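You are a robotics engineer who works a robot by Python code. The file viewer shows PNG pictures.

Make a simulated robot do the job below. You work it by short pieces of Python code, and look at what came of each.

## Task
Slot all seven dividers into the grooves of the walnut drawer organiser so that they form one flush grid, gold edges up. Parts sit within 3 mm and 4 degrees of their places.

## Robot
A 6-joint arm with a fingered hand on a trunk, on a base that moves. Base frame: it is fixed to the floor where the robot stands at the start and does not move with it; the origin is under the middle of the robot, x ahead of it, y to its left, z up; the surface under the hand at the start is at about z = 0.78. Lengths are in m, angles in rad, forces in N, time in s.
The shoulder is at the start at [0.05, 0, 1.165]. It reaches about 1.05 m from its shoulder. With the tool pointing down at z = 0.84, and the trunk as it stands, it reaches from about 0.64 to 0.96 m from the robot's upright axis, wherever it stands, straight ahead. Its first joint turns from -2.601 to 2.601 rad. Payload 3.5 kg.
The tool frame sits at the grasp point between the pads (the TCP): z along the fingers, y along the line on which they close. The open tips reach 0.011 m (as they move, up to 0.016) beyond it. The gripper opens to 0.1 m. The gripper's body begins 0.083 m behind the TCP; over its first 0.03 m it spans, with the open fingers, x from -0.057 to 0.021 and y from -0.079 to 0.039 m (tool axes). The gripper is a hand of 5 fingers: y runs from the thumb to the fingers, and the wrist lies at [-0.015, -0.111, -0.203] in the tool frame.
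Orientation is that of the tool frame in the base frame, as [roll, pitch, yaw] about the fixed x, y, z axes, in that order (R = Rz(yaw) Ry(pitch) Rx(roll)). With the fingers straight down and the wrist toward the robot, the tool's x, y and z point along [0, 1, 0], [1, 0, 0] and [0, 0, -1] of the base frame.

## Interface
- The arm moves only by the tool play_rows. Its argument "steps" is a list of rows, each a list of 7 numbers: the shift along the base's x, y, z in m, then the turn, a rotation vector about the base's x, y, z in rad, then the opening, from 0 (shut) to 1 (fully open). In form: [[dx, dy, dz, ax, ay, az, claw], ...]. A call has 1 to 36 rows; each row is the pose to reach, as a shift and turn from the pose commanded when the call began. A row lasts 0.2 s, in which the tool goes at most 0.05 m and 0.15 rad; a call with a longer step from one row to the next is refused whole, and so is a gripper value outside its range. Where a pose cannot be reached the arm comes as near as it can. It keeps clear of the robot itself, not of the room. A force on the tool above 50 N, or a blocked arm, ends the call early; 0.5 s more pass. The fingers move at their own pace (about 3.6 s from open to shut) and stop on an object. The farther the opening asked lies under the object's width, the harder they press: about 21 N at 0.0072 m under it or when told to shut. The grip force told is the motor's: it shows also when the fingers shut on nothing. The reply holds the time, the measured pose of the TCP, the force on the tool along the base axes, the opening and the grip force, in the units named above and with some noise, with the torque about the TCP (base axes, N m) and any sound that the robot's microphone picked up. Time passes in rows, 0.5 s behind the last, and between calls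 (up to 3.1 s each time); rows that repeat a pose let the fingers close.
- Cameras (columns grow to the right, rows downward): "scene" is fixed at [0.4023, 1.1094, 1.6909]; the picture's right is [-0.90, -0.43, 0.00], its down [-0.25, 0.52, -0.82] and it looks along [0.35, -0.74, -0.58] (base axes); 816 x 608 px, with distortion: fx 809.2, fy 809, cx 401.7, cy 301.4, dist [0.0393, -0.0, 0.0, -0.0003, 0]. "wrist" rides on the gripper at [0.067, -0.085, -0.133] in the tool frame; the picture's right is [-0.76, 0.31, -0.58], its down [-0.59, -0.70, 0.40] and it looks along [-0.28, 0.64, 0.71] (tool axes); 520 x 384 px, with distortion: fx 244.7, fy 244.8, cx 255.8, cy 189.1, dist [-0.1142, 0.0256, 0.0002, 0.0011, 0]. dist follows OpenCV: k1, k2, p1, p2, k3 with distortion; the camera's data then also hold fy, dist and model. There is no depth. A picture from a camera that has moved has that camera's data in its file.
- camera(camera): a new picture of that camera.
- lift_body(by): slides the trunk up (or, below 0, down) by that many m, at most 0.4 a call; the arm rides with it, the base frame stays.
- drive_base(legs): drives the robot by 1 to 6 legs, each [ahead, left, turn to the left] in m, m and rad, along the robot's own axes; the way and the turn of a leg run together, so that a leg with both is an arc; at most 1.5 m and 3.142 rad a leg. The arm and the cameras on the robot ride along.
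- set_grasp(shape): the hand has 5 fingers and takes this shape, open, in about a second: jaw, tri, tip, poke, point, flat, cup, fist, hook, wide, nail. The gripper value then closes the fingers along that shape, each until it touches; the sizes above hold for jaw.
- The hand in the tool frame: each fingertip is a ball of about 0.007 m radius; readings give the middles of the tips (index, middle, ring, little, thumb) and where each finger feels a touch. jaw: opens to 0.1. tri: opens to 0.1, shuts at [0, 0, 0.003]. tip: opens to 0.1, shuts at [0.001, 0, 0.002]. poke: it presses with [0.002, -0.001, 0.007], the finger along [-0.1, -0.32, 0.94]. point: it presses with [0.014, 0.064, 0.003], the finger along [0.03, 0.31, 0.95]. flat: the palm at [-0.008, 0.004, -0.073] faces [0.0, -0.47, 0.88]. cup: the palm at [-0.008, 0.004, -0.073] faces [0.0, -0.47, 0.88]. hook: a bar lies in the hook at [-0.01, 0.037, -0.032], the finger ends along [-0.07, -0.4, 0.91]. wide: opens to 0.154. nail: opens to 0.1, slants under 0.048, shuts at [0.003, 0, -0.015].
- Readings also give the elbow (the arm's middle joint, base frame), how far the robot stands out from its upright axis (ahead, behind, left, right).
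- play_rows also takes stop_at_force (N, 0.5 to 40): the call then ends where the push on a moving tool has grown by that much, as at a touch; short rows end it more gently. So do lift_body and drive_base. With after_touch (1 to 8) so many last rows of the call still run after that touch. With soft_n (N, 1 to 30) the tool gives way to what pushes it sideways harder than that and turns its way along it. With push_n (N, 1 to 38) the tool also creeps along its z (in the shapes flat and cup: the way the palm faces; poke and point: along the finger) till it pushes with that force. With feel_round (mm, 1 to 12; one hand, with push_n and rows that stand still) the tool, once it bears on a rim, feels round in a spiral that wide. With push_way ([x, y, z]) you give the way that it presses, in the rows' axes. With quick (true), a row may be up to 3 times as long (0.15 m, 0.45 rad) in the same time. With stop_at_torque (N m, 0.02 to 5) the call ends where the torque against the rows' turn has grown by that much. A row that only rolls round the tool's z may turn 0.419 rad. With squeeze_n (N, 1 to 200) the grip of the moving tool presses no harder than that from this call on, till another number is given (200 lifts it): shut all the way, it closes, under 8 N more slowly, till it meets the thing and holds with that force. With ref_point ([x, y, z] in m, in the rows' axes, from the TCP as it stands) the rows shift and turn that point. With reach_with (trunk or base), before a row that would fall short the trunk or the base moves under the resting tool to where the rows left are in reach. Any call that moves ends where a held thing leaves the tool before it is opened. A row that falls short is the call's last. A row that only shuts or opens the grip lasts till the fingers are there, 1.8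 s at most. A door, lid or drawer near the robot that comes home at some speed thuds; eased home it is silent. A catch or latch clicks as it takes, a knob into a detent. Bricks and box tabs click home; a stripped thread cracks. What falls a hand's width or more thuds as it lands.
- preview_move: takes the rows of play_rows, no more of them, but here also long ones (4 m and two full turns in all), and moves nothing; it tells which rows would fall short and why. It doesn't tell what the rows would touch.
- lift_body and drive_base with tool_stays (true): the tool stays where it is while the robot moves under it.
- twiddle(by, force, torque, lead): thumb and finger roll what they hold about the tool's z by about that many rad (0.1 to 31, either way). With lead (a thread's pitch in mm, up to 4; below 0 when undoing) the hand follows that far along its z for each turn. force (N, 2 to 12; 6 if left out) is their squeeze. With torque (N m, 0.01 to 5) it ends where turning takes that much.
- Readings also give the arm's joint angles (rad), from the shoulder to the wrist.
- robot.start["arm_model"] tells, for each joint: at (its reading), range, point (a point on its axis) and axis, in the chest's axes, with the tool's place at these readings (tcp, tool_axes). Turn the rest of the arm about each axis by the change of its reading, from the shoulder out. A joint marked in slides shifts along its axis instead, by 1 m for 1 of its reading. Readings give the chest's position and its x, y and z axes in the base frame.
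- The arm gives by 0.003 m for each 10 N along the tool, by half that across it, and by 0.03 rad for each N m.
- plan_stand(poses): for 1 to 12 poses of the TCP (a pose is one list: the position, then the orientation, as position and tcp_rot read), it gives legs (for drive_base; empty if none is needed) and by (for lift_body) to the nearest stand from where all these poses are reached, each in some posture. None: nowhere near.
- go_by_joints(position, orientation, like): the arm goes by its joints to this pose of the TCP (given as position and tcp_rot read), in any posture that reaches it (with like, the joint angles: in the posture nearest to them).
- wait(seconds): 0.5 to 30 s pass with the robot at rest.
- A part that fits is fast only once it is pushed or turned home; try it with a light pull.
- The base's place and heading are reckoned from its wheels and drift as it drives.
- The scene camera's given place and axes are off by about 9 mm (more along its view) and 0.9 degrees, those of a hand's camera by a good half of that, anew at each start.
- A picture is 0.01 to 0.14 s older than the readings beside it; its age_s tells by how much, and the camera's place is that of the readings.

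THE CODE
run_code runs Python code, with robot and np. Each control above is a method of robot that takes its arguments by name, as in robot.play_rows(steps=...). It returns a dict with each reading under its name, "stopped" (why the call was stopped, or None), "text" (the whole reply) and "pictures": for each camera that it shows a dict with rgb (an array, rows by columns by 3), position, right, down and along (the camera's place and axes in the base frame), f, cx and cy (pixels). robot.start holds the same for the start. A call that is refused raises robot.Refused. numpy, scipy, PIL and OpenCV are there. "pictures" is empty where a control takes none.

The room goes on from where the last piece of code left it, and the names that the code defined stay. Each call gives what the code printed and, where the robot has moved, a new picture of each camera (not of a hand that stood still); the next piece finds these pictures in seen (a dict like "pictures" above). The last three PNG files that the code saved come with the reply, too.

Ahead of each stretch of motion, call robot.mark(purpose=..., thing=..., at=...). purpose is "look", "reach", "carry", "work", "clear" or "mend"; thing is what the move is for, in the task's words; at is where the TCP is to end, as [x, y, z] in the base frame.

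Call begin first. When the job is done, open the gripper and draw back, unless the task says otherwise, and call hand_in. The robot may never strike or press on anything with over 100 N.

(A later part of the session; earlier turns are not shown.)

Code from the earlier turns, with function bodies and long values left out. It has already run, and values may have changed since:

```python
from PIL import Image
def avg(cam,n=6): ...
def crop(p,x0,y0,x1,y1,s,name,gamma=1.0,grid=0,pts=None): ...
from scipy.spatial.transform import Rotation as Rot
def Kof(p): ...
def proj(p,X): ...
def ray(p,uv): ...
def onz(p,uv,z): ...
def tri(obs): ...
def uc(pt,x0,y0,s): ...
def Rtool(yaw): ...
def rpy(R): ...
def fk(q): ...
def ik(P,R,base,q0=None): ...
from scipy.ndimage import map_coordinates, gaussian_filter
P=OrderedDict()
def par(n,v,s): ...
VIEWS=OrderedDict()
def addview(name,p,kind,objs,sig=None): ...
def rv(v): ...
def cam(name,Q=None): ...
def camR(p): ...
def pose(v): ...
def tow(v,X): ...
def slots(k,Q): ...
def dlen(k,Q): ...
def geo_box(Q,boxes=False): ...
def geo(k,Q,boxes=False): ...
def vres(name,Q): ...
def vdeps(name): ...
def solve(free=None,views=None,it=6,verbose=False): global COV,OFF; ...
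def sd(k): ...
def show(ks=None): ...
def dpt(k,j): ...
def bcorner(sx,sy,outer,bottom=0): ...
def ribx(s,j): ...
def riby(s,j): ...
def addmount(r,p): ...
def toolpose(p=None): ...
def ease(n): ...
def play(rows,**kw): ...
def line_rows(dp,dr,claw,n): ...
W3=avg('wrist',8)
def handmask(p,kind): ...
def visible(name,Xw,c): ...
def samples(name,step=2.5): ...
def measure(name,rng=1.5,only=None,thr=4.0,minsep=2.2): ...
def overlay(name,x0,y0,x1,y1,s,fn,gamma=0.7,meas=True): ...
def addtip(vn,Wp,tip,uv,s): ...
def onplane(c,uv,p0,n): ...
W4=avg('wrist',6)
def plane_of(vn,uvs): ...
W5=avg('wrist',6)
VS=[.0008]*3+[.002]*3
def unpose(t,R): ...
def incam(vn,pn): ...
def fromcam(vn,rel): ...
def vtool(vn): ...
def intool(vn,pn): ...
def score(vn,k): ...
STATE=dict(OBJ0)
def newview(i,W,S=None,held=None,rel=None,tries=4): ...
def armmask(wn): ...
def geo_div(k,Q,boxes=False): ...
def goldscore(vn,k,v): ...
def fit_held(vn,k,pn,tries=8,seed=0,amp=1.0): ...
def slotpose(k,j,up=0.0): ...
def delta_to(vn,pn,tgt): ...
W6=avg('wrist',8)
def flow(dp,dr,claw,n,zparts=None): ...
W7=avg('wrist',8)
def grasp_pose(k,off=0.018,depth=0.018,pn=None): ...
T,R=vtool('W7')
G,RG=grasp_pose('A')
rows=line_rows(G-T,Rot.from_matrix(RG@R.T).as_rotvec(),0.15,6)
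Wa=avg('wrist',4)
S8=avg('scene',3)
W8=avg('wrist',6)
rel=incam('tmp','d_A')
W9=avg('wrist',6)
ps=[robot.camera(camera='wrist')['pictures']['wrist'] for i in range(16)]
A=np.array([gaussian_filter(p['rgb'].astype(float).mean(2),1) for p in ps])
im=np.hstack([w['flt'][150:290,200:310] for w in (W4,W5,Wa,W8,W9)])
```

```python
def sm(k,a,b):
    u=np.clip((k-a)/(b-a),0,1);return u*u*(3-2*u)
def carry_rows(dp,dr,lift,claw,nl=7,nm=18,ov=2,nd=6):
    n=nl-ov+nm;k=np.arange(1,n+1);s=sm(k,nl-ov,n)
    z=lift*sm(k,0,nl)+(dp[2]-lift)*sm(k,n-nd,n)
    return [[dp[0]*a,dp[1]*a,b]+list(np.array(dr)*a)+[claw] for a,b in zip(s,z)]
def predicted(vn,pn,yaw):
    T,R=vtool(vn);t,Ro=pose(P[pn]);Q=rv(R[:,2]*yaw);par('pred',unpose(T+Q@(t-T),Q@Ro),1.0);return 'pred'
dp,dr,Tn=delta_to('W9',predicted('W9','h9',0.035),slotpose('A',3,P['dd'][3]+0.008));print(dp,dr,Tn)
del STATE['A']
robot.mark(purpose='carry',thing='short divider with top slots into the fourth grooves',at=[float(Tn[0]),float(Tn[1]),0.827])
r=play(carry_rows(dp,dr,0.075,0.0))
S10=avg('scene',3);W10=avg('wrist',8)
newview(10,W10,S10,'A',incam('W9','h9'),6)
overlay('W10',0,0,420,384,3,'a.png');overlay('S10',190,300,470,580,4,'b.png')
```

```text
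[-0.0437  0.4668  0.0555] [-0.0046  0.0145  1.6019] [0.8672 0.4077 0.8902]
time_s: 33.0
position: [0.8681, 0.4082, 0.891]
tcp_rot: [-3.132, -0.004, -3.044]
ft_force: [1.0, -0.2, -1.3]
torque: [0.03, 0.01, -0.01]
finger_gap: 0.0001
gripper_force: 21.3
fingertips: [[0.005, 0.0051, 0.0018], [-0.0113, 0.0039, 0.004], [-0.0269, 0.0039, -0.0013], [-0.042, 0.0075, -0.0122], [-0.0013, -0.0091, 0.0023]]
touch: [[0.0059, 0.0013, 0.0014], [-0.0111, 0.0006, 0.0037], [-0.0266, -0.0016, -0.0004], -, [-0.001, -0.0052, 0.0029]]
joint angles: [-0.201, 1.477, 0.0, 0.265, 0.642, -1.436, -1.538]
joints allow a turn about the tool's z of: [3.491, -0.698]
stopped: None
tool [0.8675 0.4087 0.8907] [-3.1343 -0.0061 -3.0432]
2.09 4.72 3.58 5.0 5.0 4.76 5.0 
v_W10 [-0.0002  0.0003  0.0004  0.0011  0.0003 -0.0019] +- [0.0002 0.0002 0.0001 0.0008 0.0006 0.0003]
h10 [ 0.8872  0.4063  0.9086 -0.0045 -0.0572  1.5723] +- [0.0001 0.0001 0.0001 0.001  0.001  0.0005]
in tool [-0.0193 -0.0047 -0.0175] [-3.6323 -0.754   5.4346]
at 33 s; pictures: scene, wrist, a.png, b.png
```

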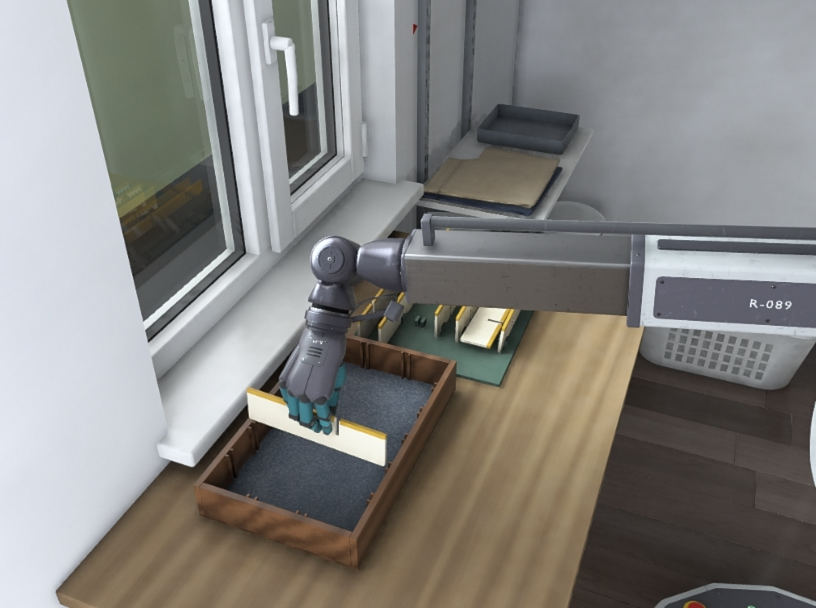

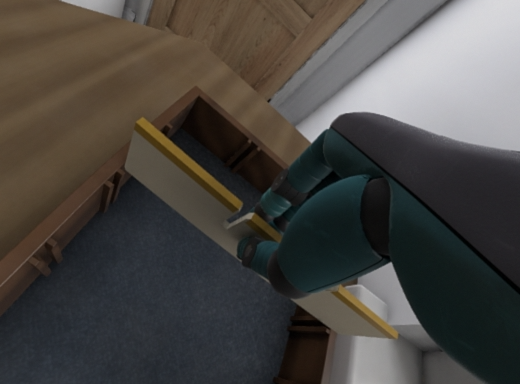

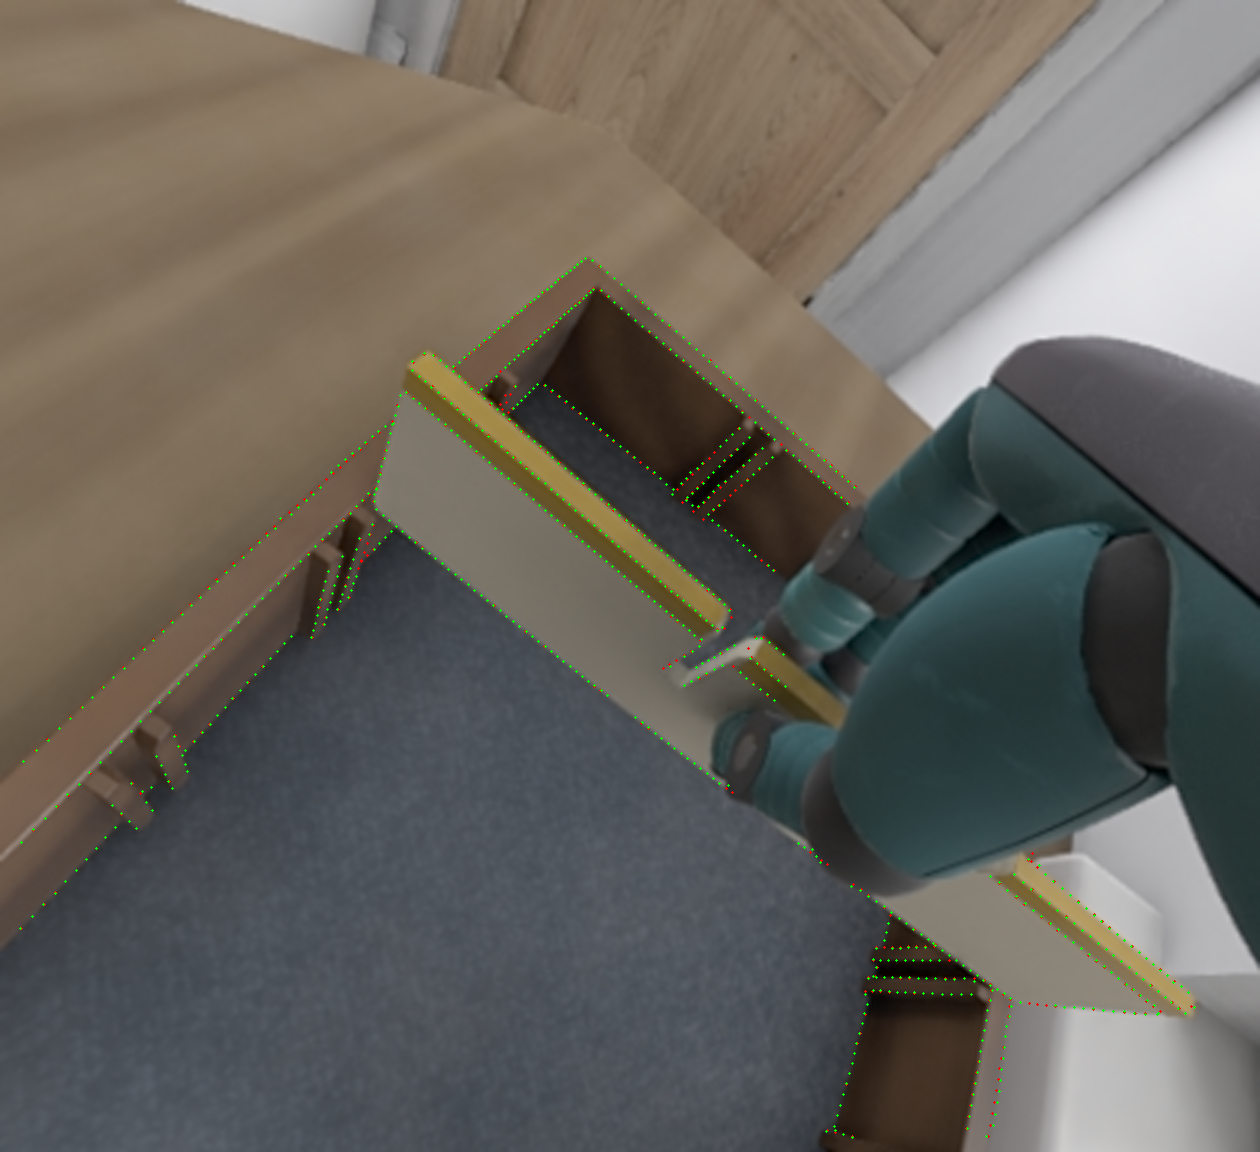

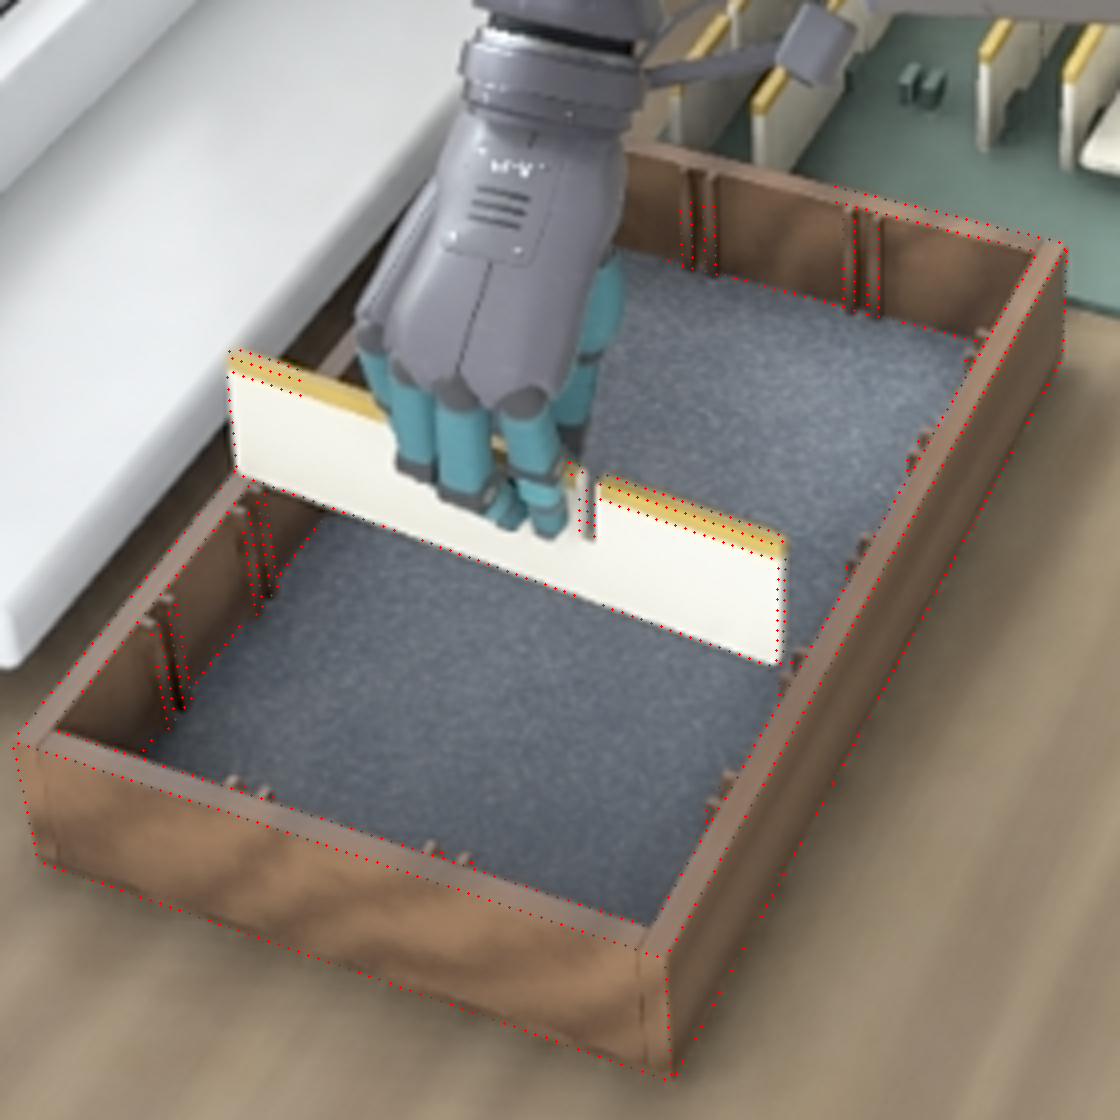

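```python
def report(pn,k,j):
    t,R=slotpose(k,j);L=dlen(k,P)/2;H=P['dd'][3]
    X=(tow(P[pn],[[0,L,-H],[0,-L,-H],[0,0,0]])-t)@R
    print('bottom +end (across,along,up) mm',1000*(X[0]-[0,L,0]).round(4),' -end',1000*(X[1]+[0,L,0]).round(4),' top mid',1000*X[2].round(4))
report('h10','A',3)
P.pop('pred',None)
def gba(views,it=2):
    for i in range(it):
        for v in views: measure(v,1.2)
        deps=set().union(*[vdeps(v) for v in views])
        solve([k for k in P if k in deps],views,it=4)
CAL=['S1','W1','W2','W3','W4','W5','W6','W7','S7','W8','W10','S10']
gba(CAL);show(['sc','wc','sci','wci','box','bd','dd','f_D','e_E','h10','v_W10'])
report('h10','A',3);print(*intool('W10','h10'))
overlay('S10',230,370,410,490,7,'b.png');overlay('W10',80,100,200,220,9,'a.png',0.5);overlay('W10',280,270,410,370,9,'c.png',0.5)
```

```text
bottom +end (across,along,up) mm [ 8.9 -3.   7.7]  -end [-4.9 -2.6  9. ]  top mid [-1.1 -2.3 64.4]
sc [ 0.0003  0.0078 -0.004   0.0085 -0.0149  0.0012] +- [0.0018 0.001  0.003  0.0016 0.0018 0.0011]
wc [ 0.0019  0.002   0.0109 -0.0067 -0.0082  0.0036] +- [0.0004 0.0005 0.0008 0.0013 0.0012 0.0014]
sci [-0.0011 -4.2038 -0.9792 -0.0111] +- [0.0016 0.9255 1.2342 0.0036]
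wci [ 0.0019 -0.0228 -0.8584  0.0006] +- [0.0008 0.2304 0.1737 0.0002]
box [0.8886 0.345  0.8442 0.0012 0.0009 0.0616] +- [0.0007 0.0006 0.0009 0.0005 0.0006 0.0016]
bd [ 0.1145  0.1866  0.0095  0.0617  0.0561  0.0061  0.005   0.0051 -0.0002  0.076   0.062 ] +- [0.0002 0.0003 0.     0.0001 0.0001 0.0001 0.     0.     0.0002 0.0001 0.0001]
dd [0.2266 0.3702 0.0053 0.0561 0.006  0.0069] +- [0.0004 0.0007 0.     0.0001 0.     0.    ]
f_D [ 0.7614 -0.0762  0.8054  0.0026 -1.5686  0.0491] +- [0.0005 0.0007 0.001  0.0023 0.0066 0.0024]
e_E [ 0.7468 -0.0893  0.8441  0.0001 -0.0864  0.0713] +- [0.0006 0.0015 0.0009 0.0018 0.0052 0.0022]
h10 [ 0.8872  0.4057  0.9089 -0.0042 -0.058   1.5717] +- [0.0007 0.0007 0.0009 0.0008 0.0011 0.0017]
v_W10 [-0.0002  0.0001  0.0004  0.0013  0.0005 -0.0015] +- [0.0005 0.0005 0.0003 0.0011 0.001  0.0008]
bottom +end (across,along,up) mm [ 8.8 -3.   8. ]  -end [-5.  -2.6  9.1]  top mid [-1.3 -2.3 64.6]
[-0.0194 -0.0052 -0.0178] [-3.6686 -0.7503  5.4919]
at 33 s; pictures: b.png, a.png, c.png
```

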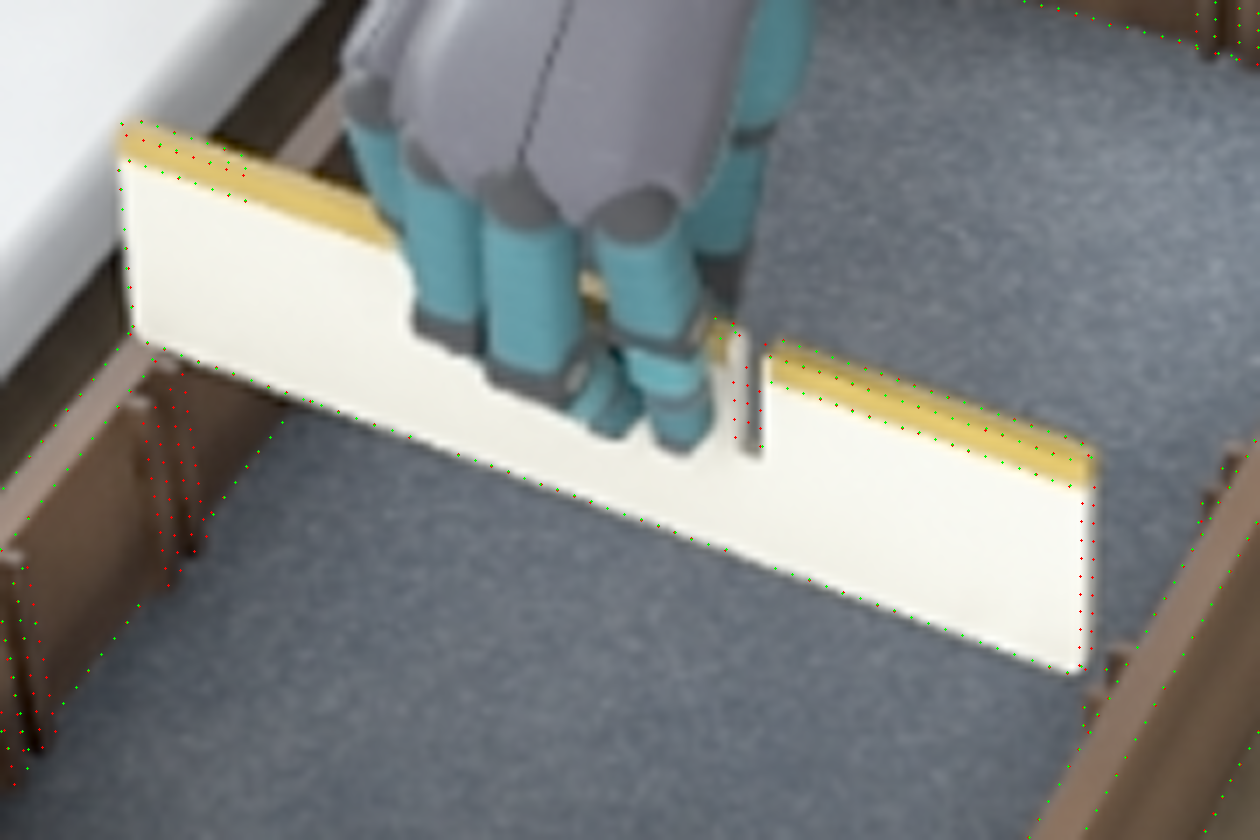

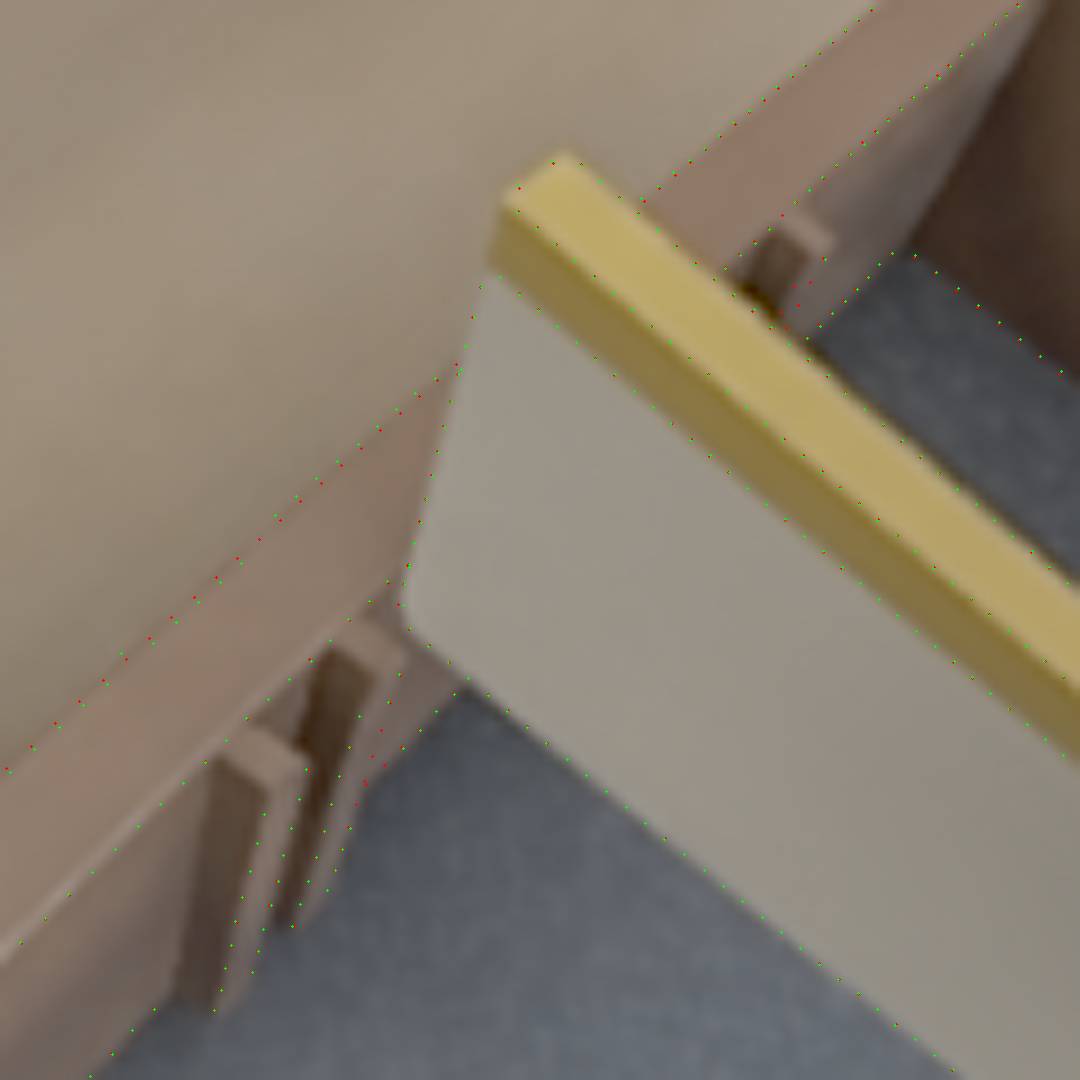

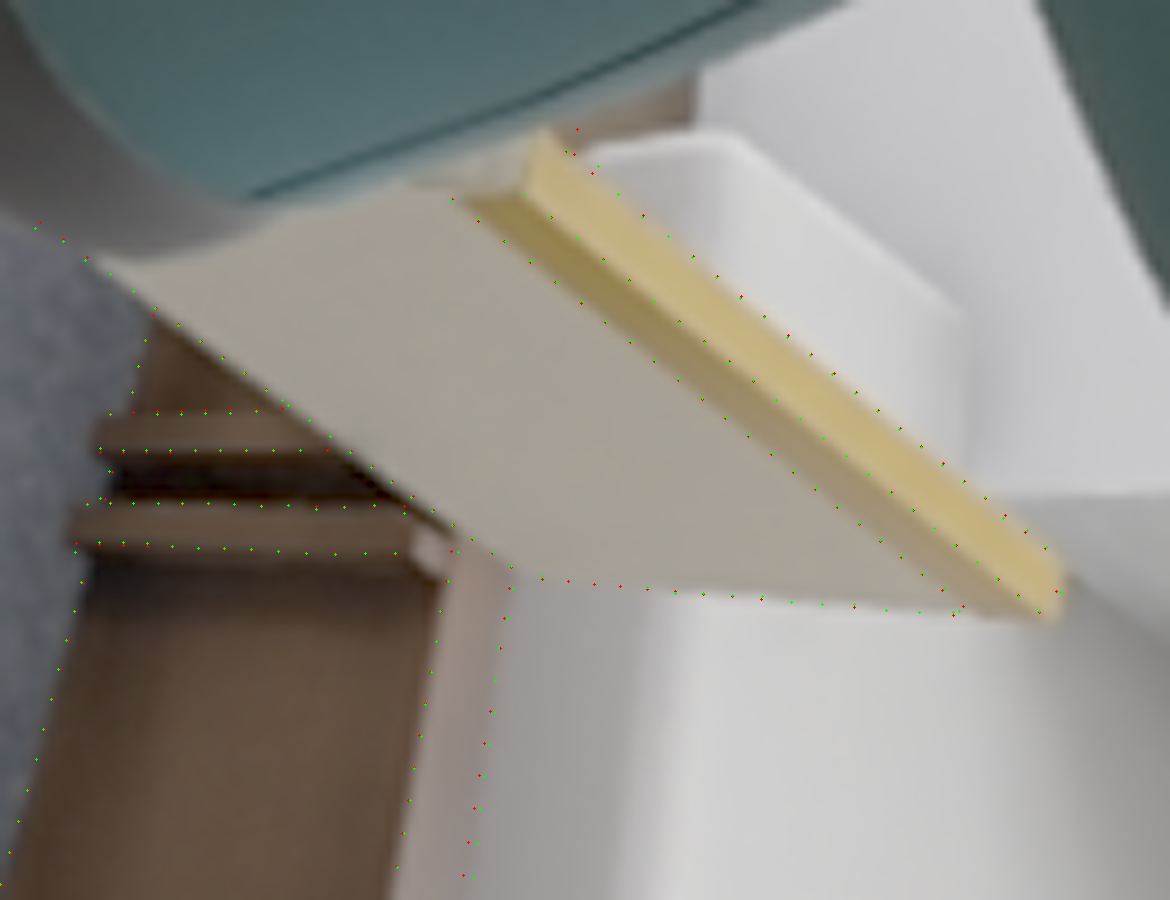

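```python
NV=10
def look(held=None,j=None,tries=4,scene=True):
    global NV
    prev=NV;NV+=1
    W=avg('wrist',6);S=avg('scene',2) if scene else None
    newview(NV,W,S,held,incam('W%d'%prev,'h%d'%prev) if held else None,tries)
    if held and j is not None: report('h%d'%NV,held,j)
    return 'W%d'%NV,'h%d'%NV
dp,dr,Tn=delta_to('W10','h10',slotpose('A',3,P['dd'][3]+0.002));print(dp,dr,Tn)
r=play(line_rows(dp,dr,0.0,4))
vn,pn=look('A',3)
overlay(vn,0,0,420,384,3,'a.png')
```

```text
[-0.0026 -0.0011 -0.0065] [-0.0569  0.0034  0.0607] [0.8647 0.4078 0.8847]
time_s: 34.7
position: [0.8644, 0.4071, 0.8843]
tcp_rot: [-3.076, -0.013, -2.982]
ft_force: [-0.8, 0.2, 0.1]
torque: [0.01, -0.01, 0.02]
finger_gap: 0.0018
gripper_force: 20.8
fingertips: [[0.0036, 0.0062, 0.0008], [-0.0116, 0.0048, 0.0033], [-0.0269, 0.0026, -0.0021], [-0.0418, 0.0062, -0.0122], [-0.0013, -0.0091, 0.0023]]
touch: [[0.004, 0.0016, 0.002], [-0.0115, 0.0, 0.0035], [-0.0257, -0.0024, -0.0009], -, [-0.0019, -0.0035, 0.0018]]
joint angles: [-0.216, 1.477, 0.0, 0.271, 0.583, -1.471, -1.564]
joints allow a turn about the tool's z of: [3.491, -0.524]
stopped: None
tool [0.8649 0.4079 0.8847] [-3.0743 -0.0133 -2.9818]
2.56 5.27 5.27 5.27 5.27 
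v_W11 [-0.0004 -0.0008  0.0003  0.0024  0.0024 -0.0008] +- [0.0001 0.0002 0.0001 0.0008 0.0006 0.0003]
h11 [ 0.884   0.4062  0.9036 -0.0236  0.0012  1.5845] +- [0.0001 0.0001 0.0001 0.001  0.001  0.0005]
in tool [-0.0191 -0.0055 -0.0184] [-3.5886 -1.9495  8.4002]
bottom +end (across,along,up) mm [ 4.5 -0.7  0.3]  -end [-6.3 -0.3  5.9]  top mid [-0.7  0.9 59.2]
at 35 s; pictures: scene, wrist, a.png
```

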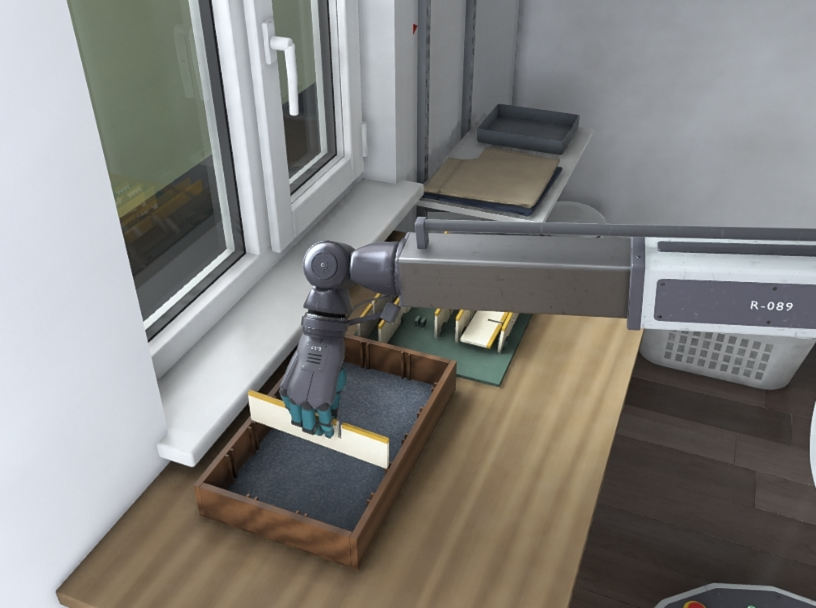

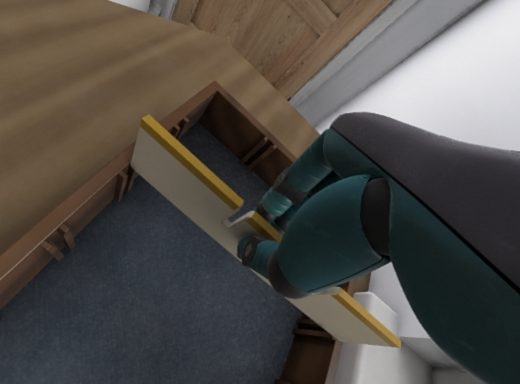

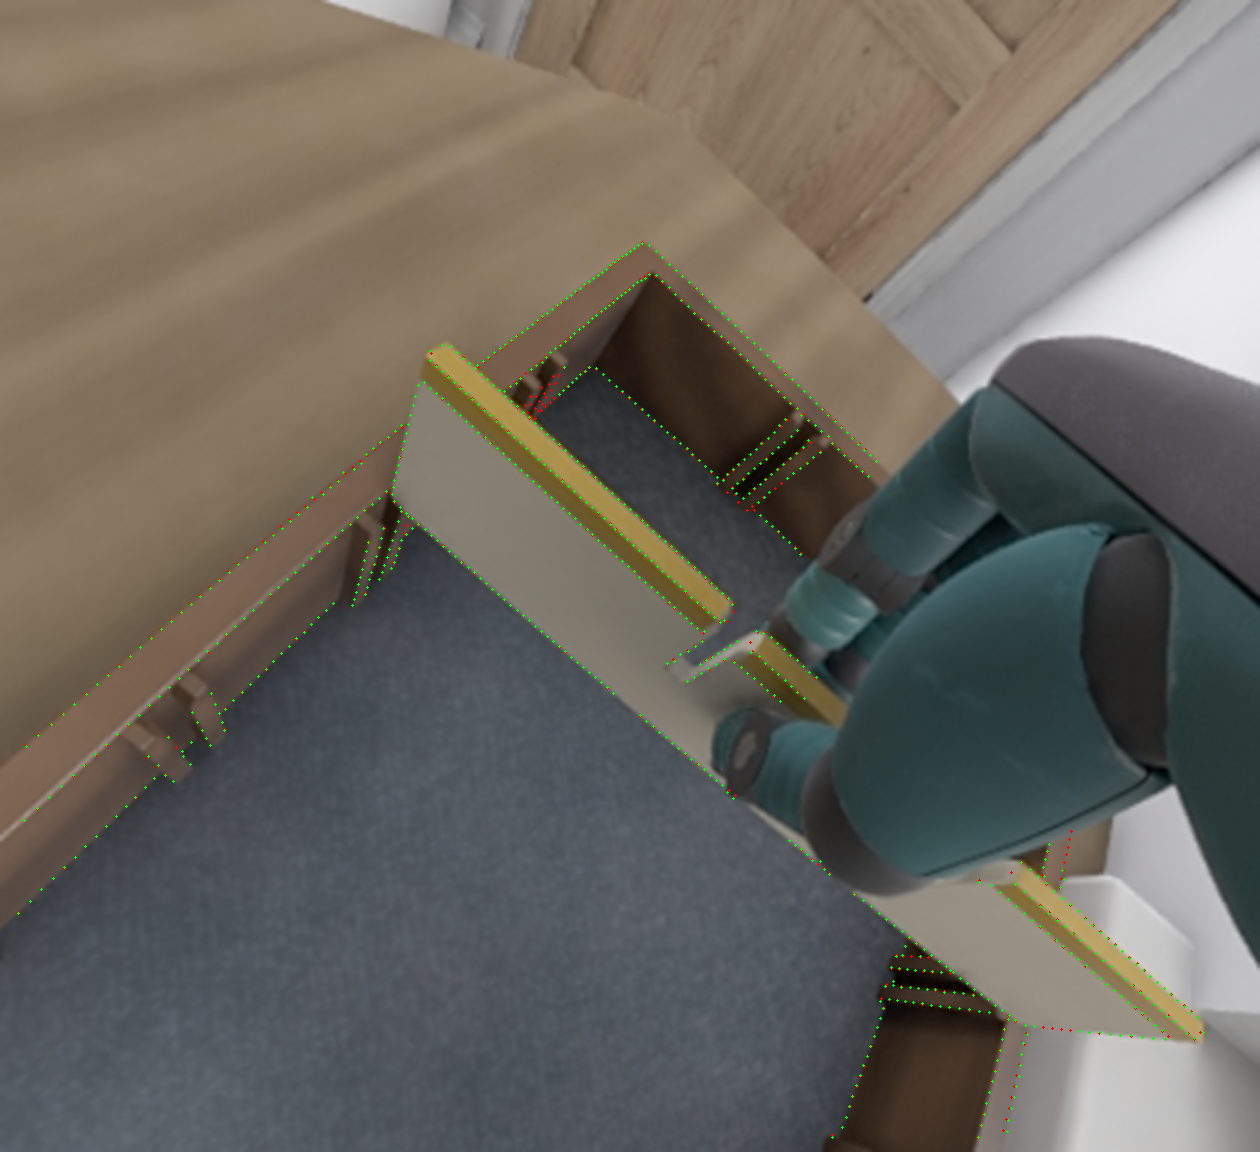

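```python
def tiltpose(k,j,zp,zm,ap=0.0,am=0.0,al=0.0,base=None):
    t,R=base or slotpose(k,j);L=dlen(k,P)/2;H=P['dd'][3]
    Q=rv([0,0,-(ap-am)/(2*L)])@rv([np.arcsin((zp-zm)/(2*L)),0,0])
    return t+R@(np.array([(ap+am)/2,al,(zp+zm)/2])+Q@np.array([0,0,H])),R@Q
def row_to(vn,pn,tgt,claw=0.0):
    dp,dr,Tn=delta_to(vn,pn,tgt);return list(dp)+list(dr)+[claw]
pp=predicted(vn,pn,np.radians(0.5))
rows=[row_to(vn,pp,tiltpose('A',3,a,b)) for a,b in[(0.0012,0.006),(-0.003,0.0055),(-0.007,0.005)]]
print(np.array(rows))
r=play(rows)
vn,pn=look('A',3)
overlay(vn,0,0,420,384,3,'a.png')
```

```text
[[-0.0005 -0.0002  0.0006  0.0023  0.0041  0.0566  0.    ]
 [-0.0011 -0.0003 -0.0021  0.0028 -0.0123  0.0566  0.    ]
 [-0.0017 -0.0003 -0.0047  0.0033 -0.0277  0.0566  0.    ]]
time_s: 35.8
position: [0.8626, 0.4073, 0.8799]
tcp_rot: [-3.072, 0.009, -2.921]
ft_force: [0.3, -0.5, -0.6]
torque: [-0.01, 0.02, -0.02]
finger_gap: 0.0047
gripper_force: 21.4
fingertips: [[0.0079, 0.0052, 0.0017], [-0.0122, 0.0051, 0.0031], [-0.0265, 0.0041, -0.0011], [-0.0419, 0.0054, -0.0118], [0.001, -0.0105, 0.0025]]
touch: [[0.0082, -0.0005, 0.0011], [-0.0119, -0.0001, 0.0025], [-0.0268, -0.0017, -0.0015], -, [0.0003, -0.0047, 0.0014]]
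joint angles: [-0.218, 1.471, 0.0, 0.271, 0.579, -1.48, -1.63]
joints allow a turn about the tool's z of: [3.665, -0.524]
stopped: None
tool [0.8609 0.4062 0.8793] [-3.0714  0.0099 -2.9202]
2.12 5.09 4.77 4.83 4.79 
v_W12 [ 0.0016  0.0003  0.0006  0.0021  0.0016 -0.0013] +- [0.0001 0.0002 0.0001 0.0008 0.0006 0.0003]
h12 [ 0.881   0.407   0.8973  0.0307 -0.028   1.7517] +- [0.0001 0.0001 0.0001 0.0011 0.001  0.0005]
in tool [-0.0184 -0.0049 -0.0169] [-5.5164  2.3093  2.1782]
bottom +end (across,along,up) mm [-11.9   4.9   0.3]  -end [15.1  6.6 -6.5]  top mid [ 0.3  3.9 53. ]
at 36 s; pictures: scene, wrist, a.png
```

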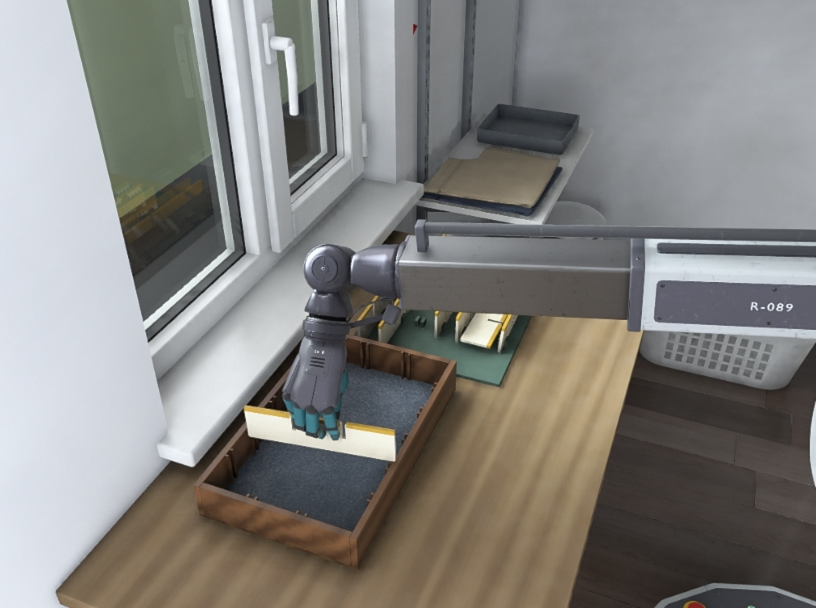

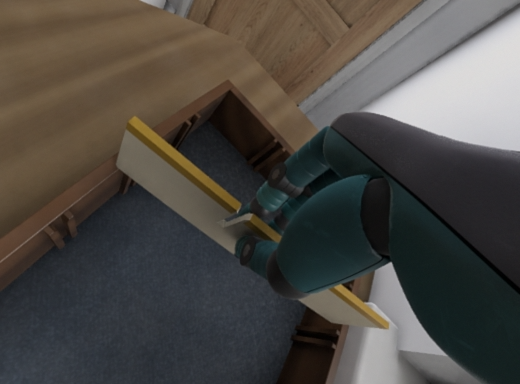

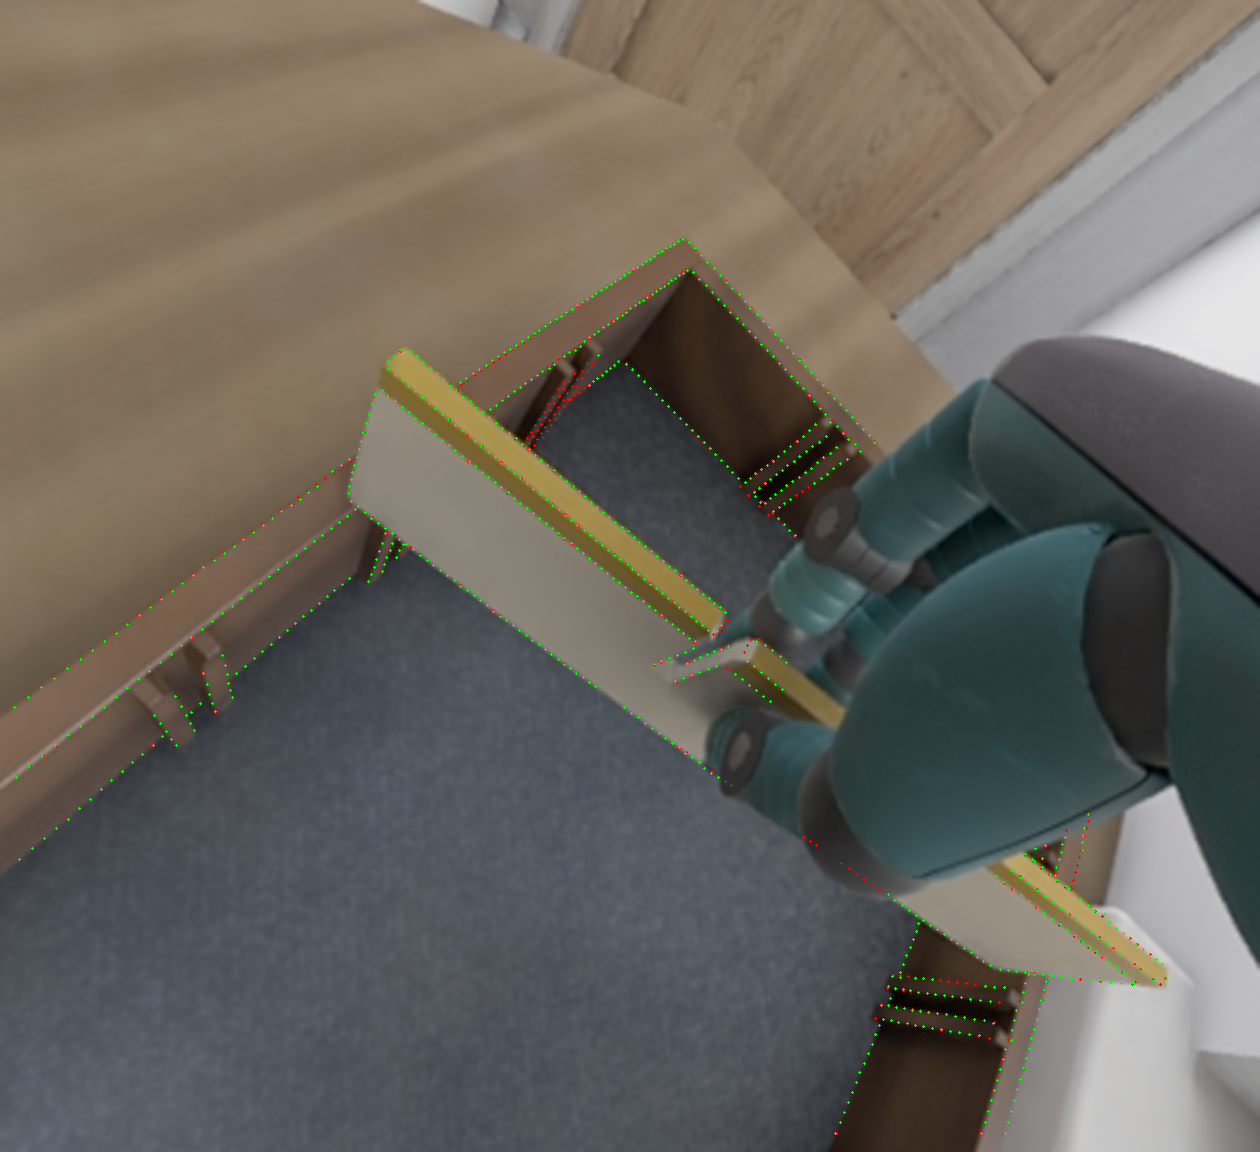

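```python
def nrm(a): return a*(110/a.mean())
ws=[W3,W7,W6,W4,W5,W8,W9,W10,VIEWS['W11']['p'],VIEWS['W12']['p']]
im=np.vstack([np.hstack([nrm(w['flt'][120:280,225:345]) for w in ws[i:i+5]]) for i in(0,5)])
crop(im,0,0,600,320,3,'b.png',0.8)
im=np.hstack([VIEWS[v]['p']['flt'][375:450,275:350] for v in('S6','S10','S11','S12')])
crop(im,0,0,300,75,6,'a.png',0.8)
```

```text
at 36 s; pictures: b.png, a.png
```

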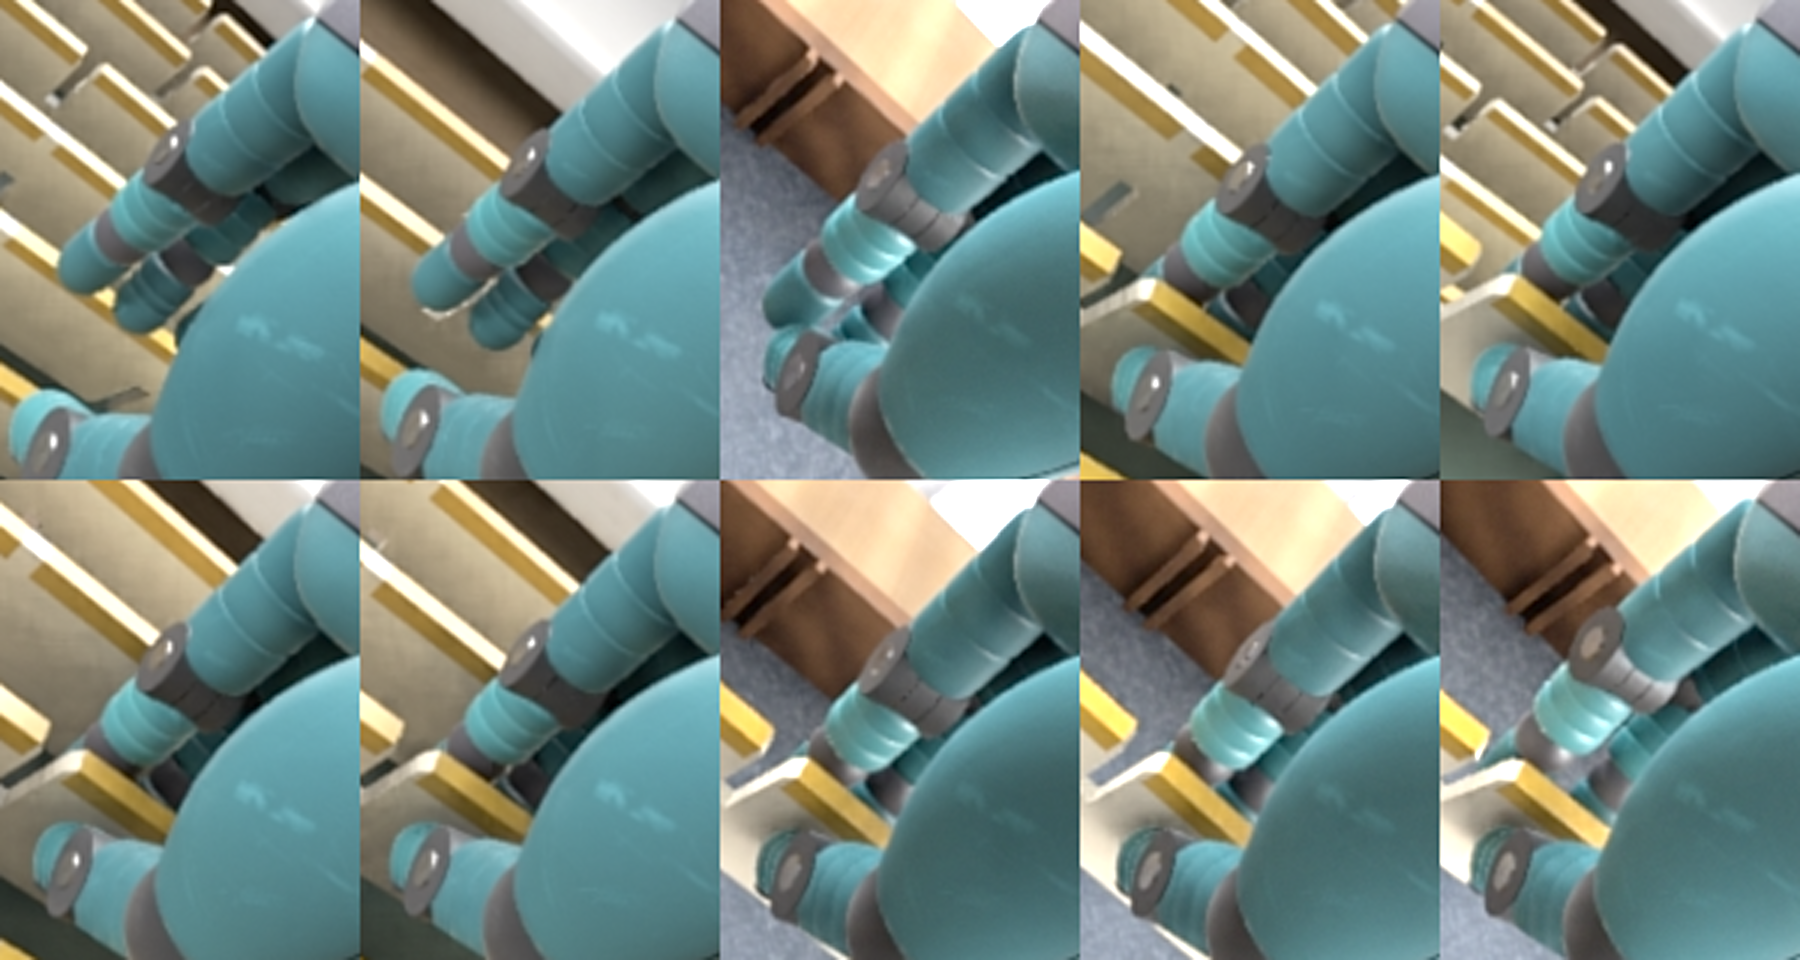

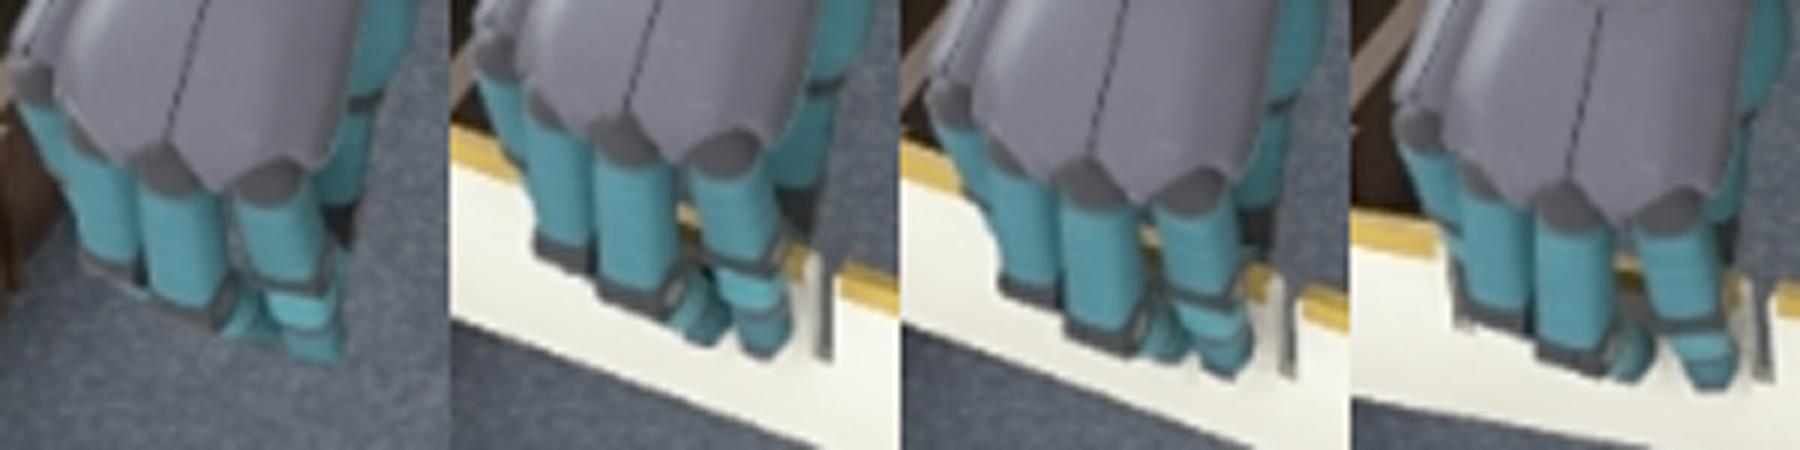

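```python
def assumed(vn,roll,pitch,yaw,x=-0.0188,y=-0.0022,depth=0.0178):
    # divider pose for given in-hand angles (deg), pivoting about the pinch
    T,R=vtool(vn);Q=rv(np.radians([roll,pitch,yaw]));piv=np.array([0,y,0.002])
    t=piv+Q@np.array([x,0,-depth-0.002]);par('pred',unpose(T+R@t,R@Q@Rtool(0).T),1.0);return 'pred'
for v,h in[('W9','h9'),('W10','h10'),('W11','h11'),('W12','h12')]:
    t,a=intool(v,h);print(t,a,intool(v,assumed(v,*a))[0])
r1=row_to(vn,assumed(vn,-4.5,0,3),tiltpose('A',3,0.003,-0.008,-0.009,0.016,0.001))
r3=row_to(vn,assumed(vn,-4,0,0.5),tiltpose('A',3,0.004,-0.009,0.0,0.0106,0.0006))
rows=[r1,list((np.array(r1)+np.array(r3))/2),r3];print(np.array(rows))
robot.mark(purpose='mend',thing='short divider into the fourth grooves',at=[0.867,0.408,0.827])
r=play(rows)
vn,pn=look('A',3,8)
overlay(vn,0,0,420,384,3,'a.png')
```

```text
[-0.0173 -0.0017 -0.0182] [-0.6641 -0.3451  0.1928] [-0.0187 -0.0025 -0.0179]
[-0.0193 -0.0052 -0.0178] [-3.6579 -0.7537  5.4873] [-0.0184 -0.0053 -0.0179]
[-0.019  -0.0056 -0.0184] [-3.5863 -1.9539  8.3968] [-0.0178 -0.0061 -0.0183]
[-0.0184 -0.0049 -0.0169] [-5.5164  2.3093  2.1782] [-0.0195 -0.0048 -0.0169]
[[ 0.0041  0.0031  0.0009 -0.0198  0.0572  0.0044  0.    ]
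 [ 0.0044  0.0046  0.001  -0.0157  0.0618 -0.0492  0.    ]
 [ 0.0048  0.006   0.0011 -0.0115  0.0665 -0.1029  0.    ]]
time_s: 36.6
position: [0.8682, 0.4135, 0.8801]
tcp_rot: [-3.07, -0.054, -3.022]
ft_force: [0.2, 1.3, -0.5]
torque: [0.0, 0.0, 0.09]
finger_gap: 0.0
gripper_force: 20.9
fingertips: [[0.0045, 0.004, 0.0011], [-0.0122, 0.0051, 0.0031], [-0.0265, 0.0041, -0.0011], [-0.0422, 0.004, -0.0126], [-0.0009, -0.0106, 0.0029]]
touch: [[0.005, 0.0005, 0.0024], [-0.0119, 0.0007, 0.0032], [-0.027, -0.0005, -0.0002], -, [-0.0011, -0.0044, 0.0019]]
joint angles: [-0.223, 1.473, 0.0, 0.279, 0.581, -1.477, -1.506]
joints allow a turn about the tool's z of: [3.316, -0.524]
stopped: None
tool [0.8668 0.4125 0.8819] [-3.071  -0.055  -3.0216]
3.24 4.84 3.07 4.84 4.84 4.84 4.74 4.84 4.84 
v_W13 [ 0.0005  0.0005 -0.0008  0.0017  0.001   0.0003] +- [0.0001 0.0001 0.0001 0.0007 0.0006 0.0003]
h13 [ 0.8875  0.4112  0.8979  0.0605 -0.0627  1.6621] +- [0.0001 0.0001 0.0001 0.0012 0.001  0.0005]
in tool [-0.0191 -0.0058 -0.0175] [-7.6288  0.2772  1.5567]
bottom +end (across,along,up) mm [3.9 0.2 4.4]  -end [11.   0.8 -9.1]  top mid [ 4.1 -2.9 53.6]
at 37 s; pictures: scene, wrist, a.png
```

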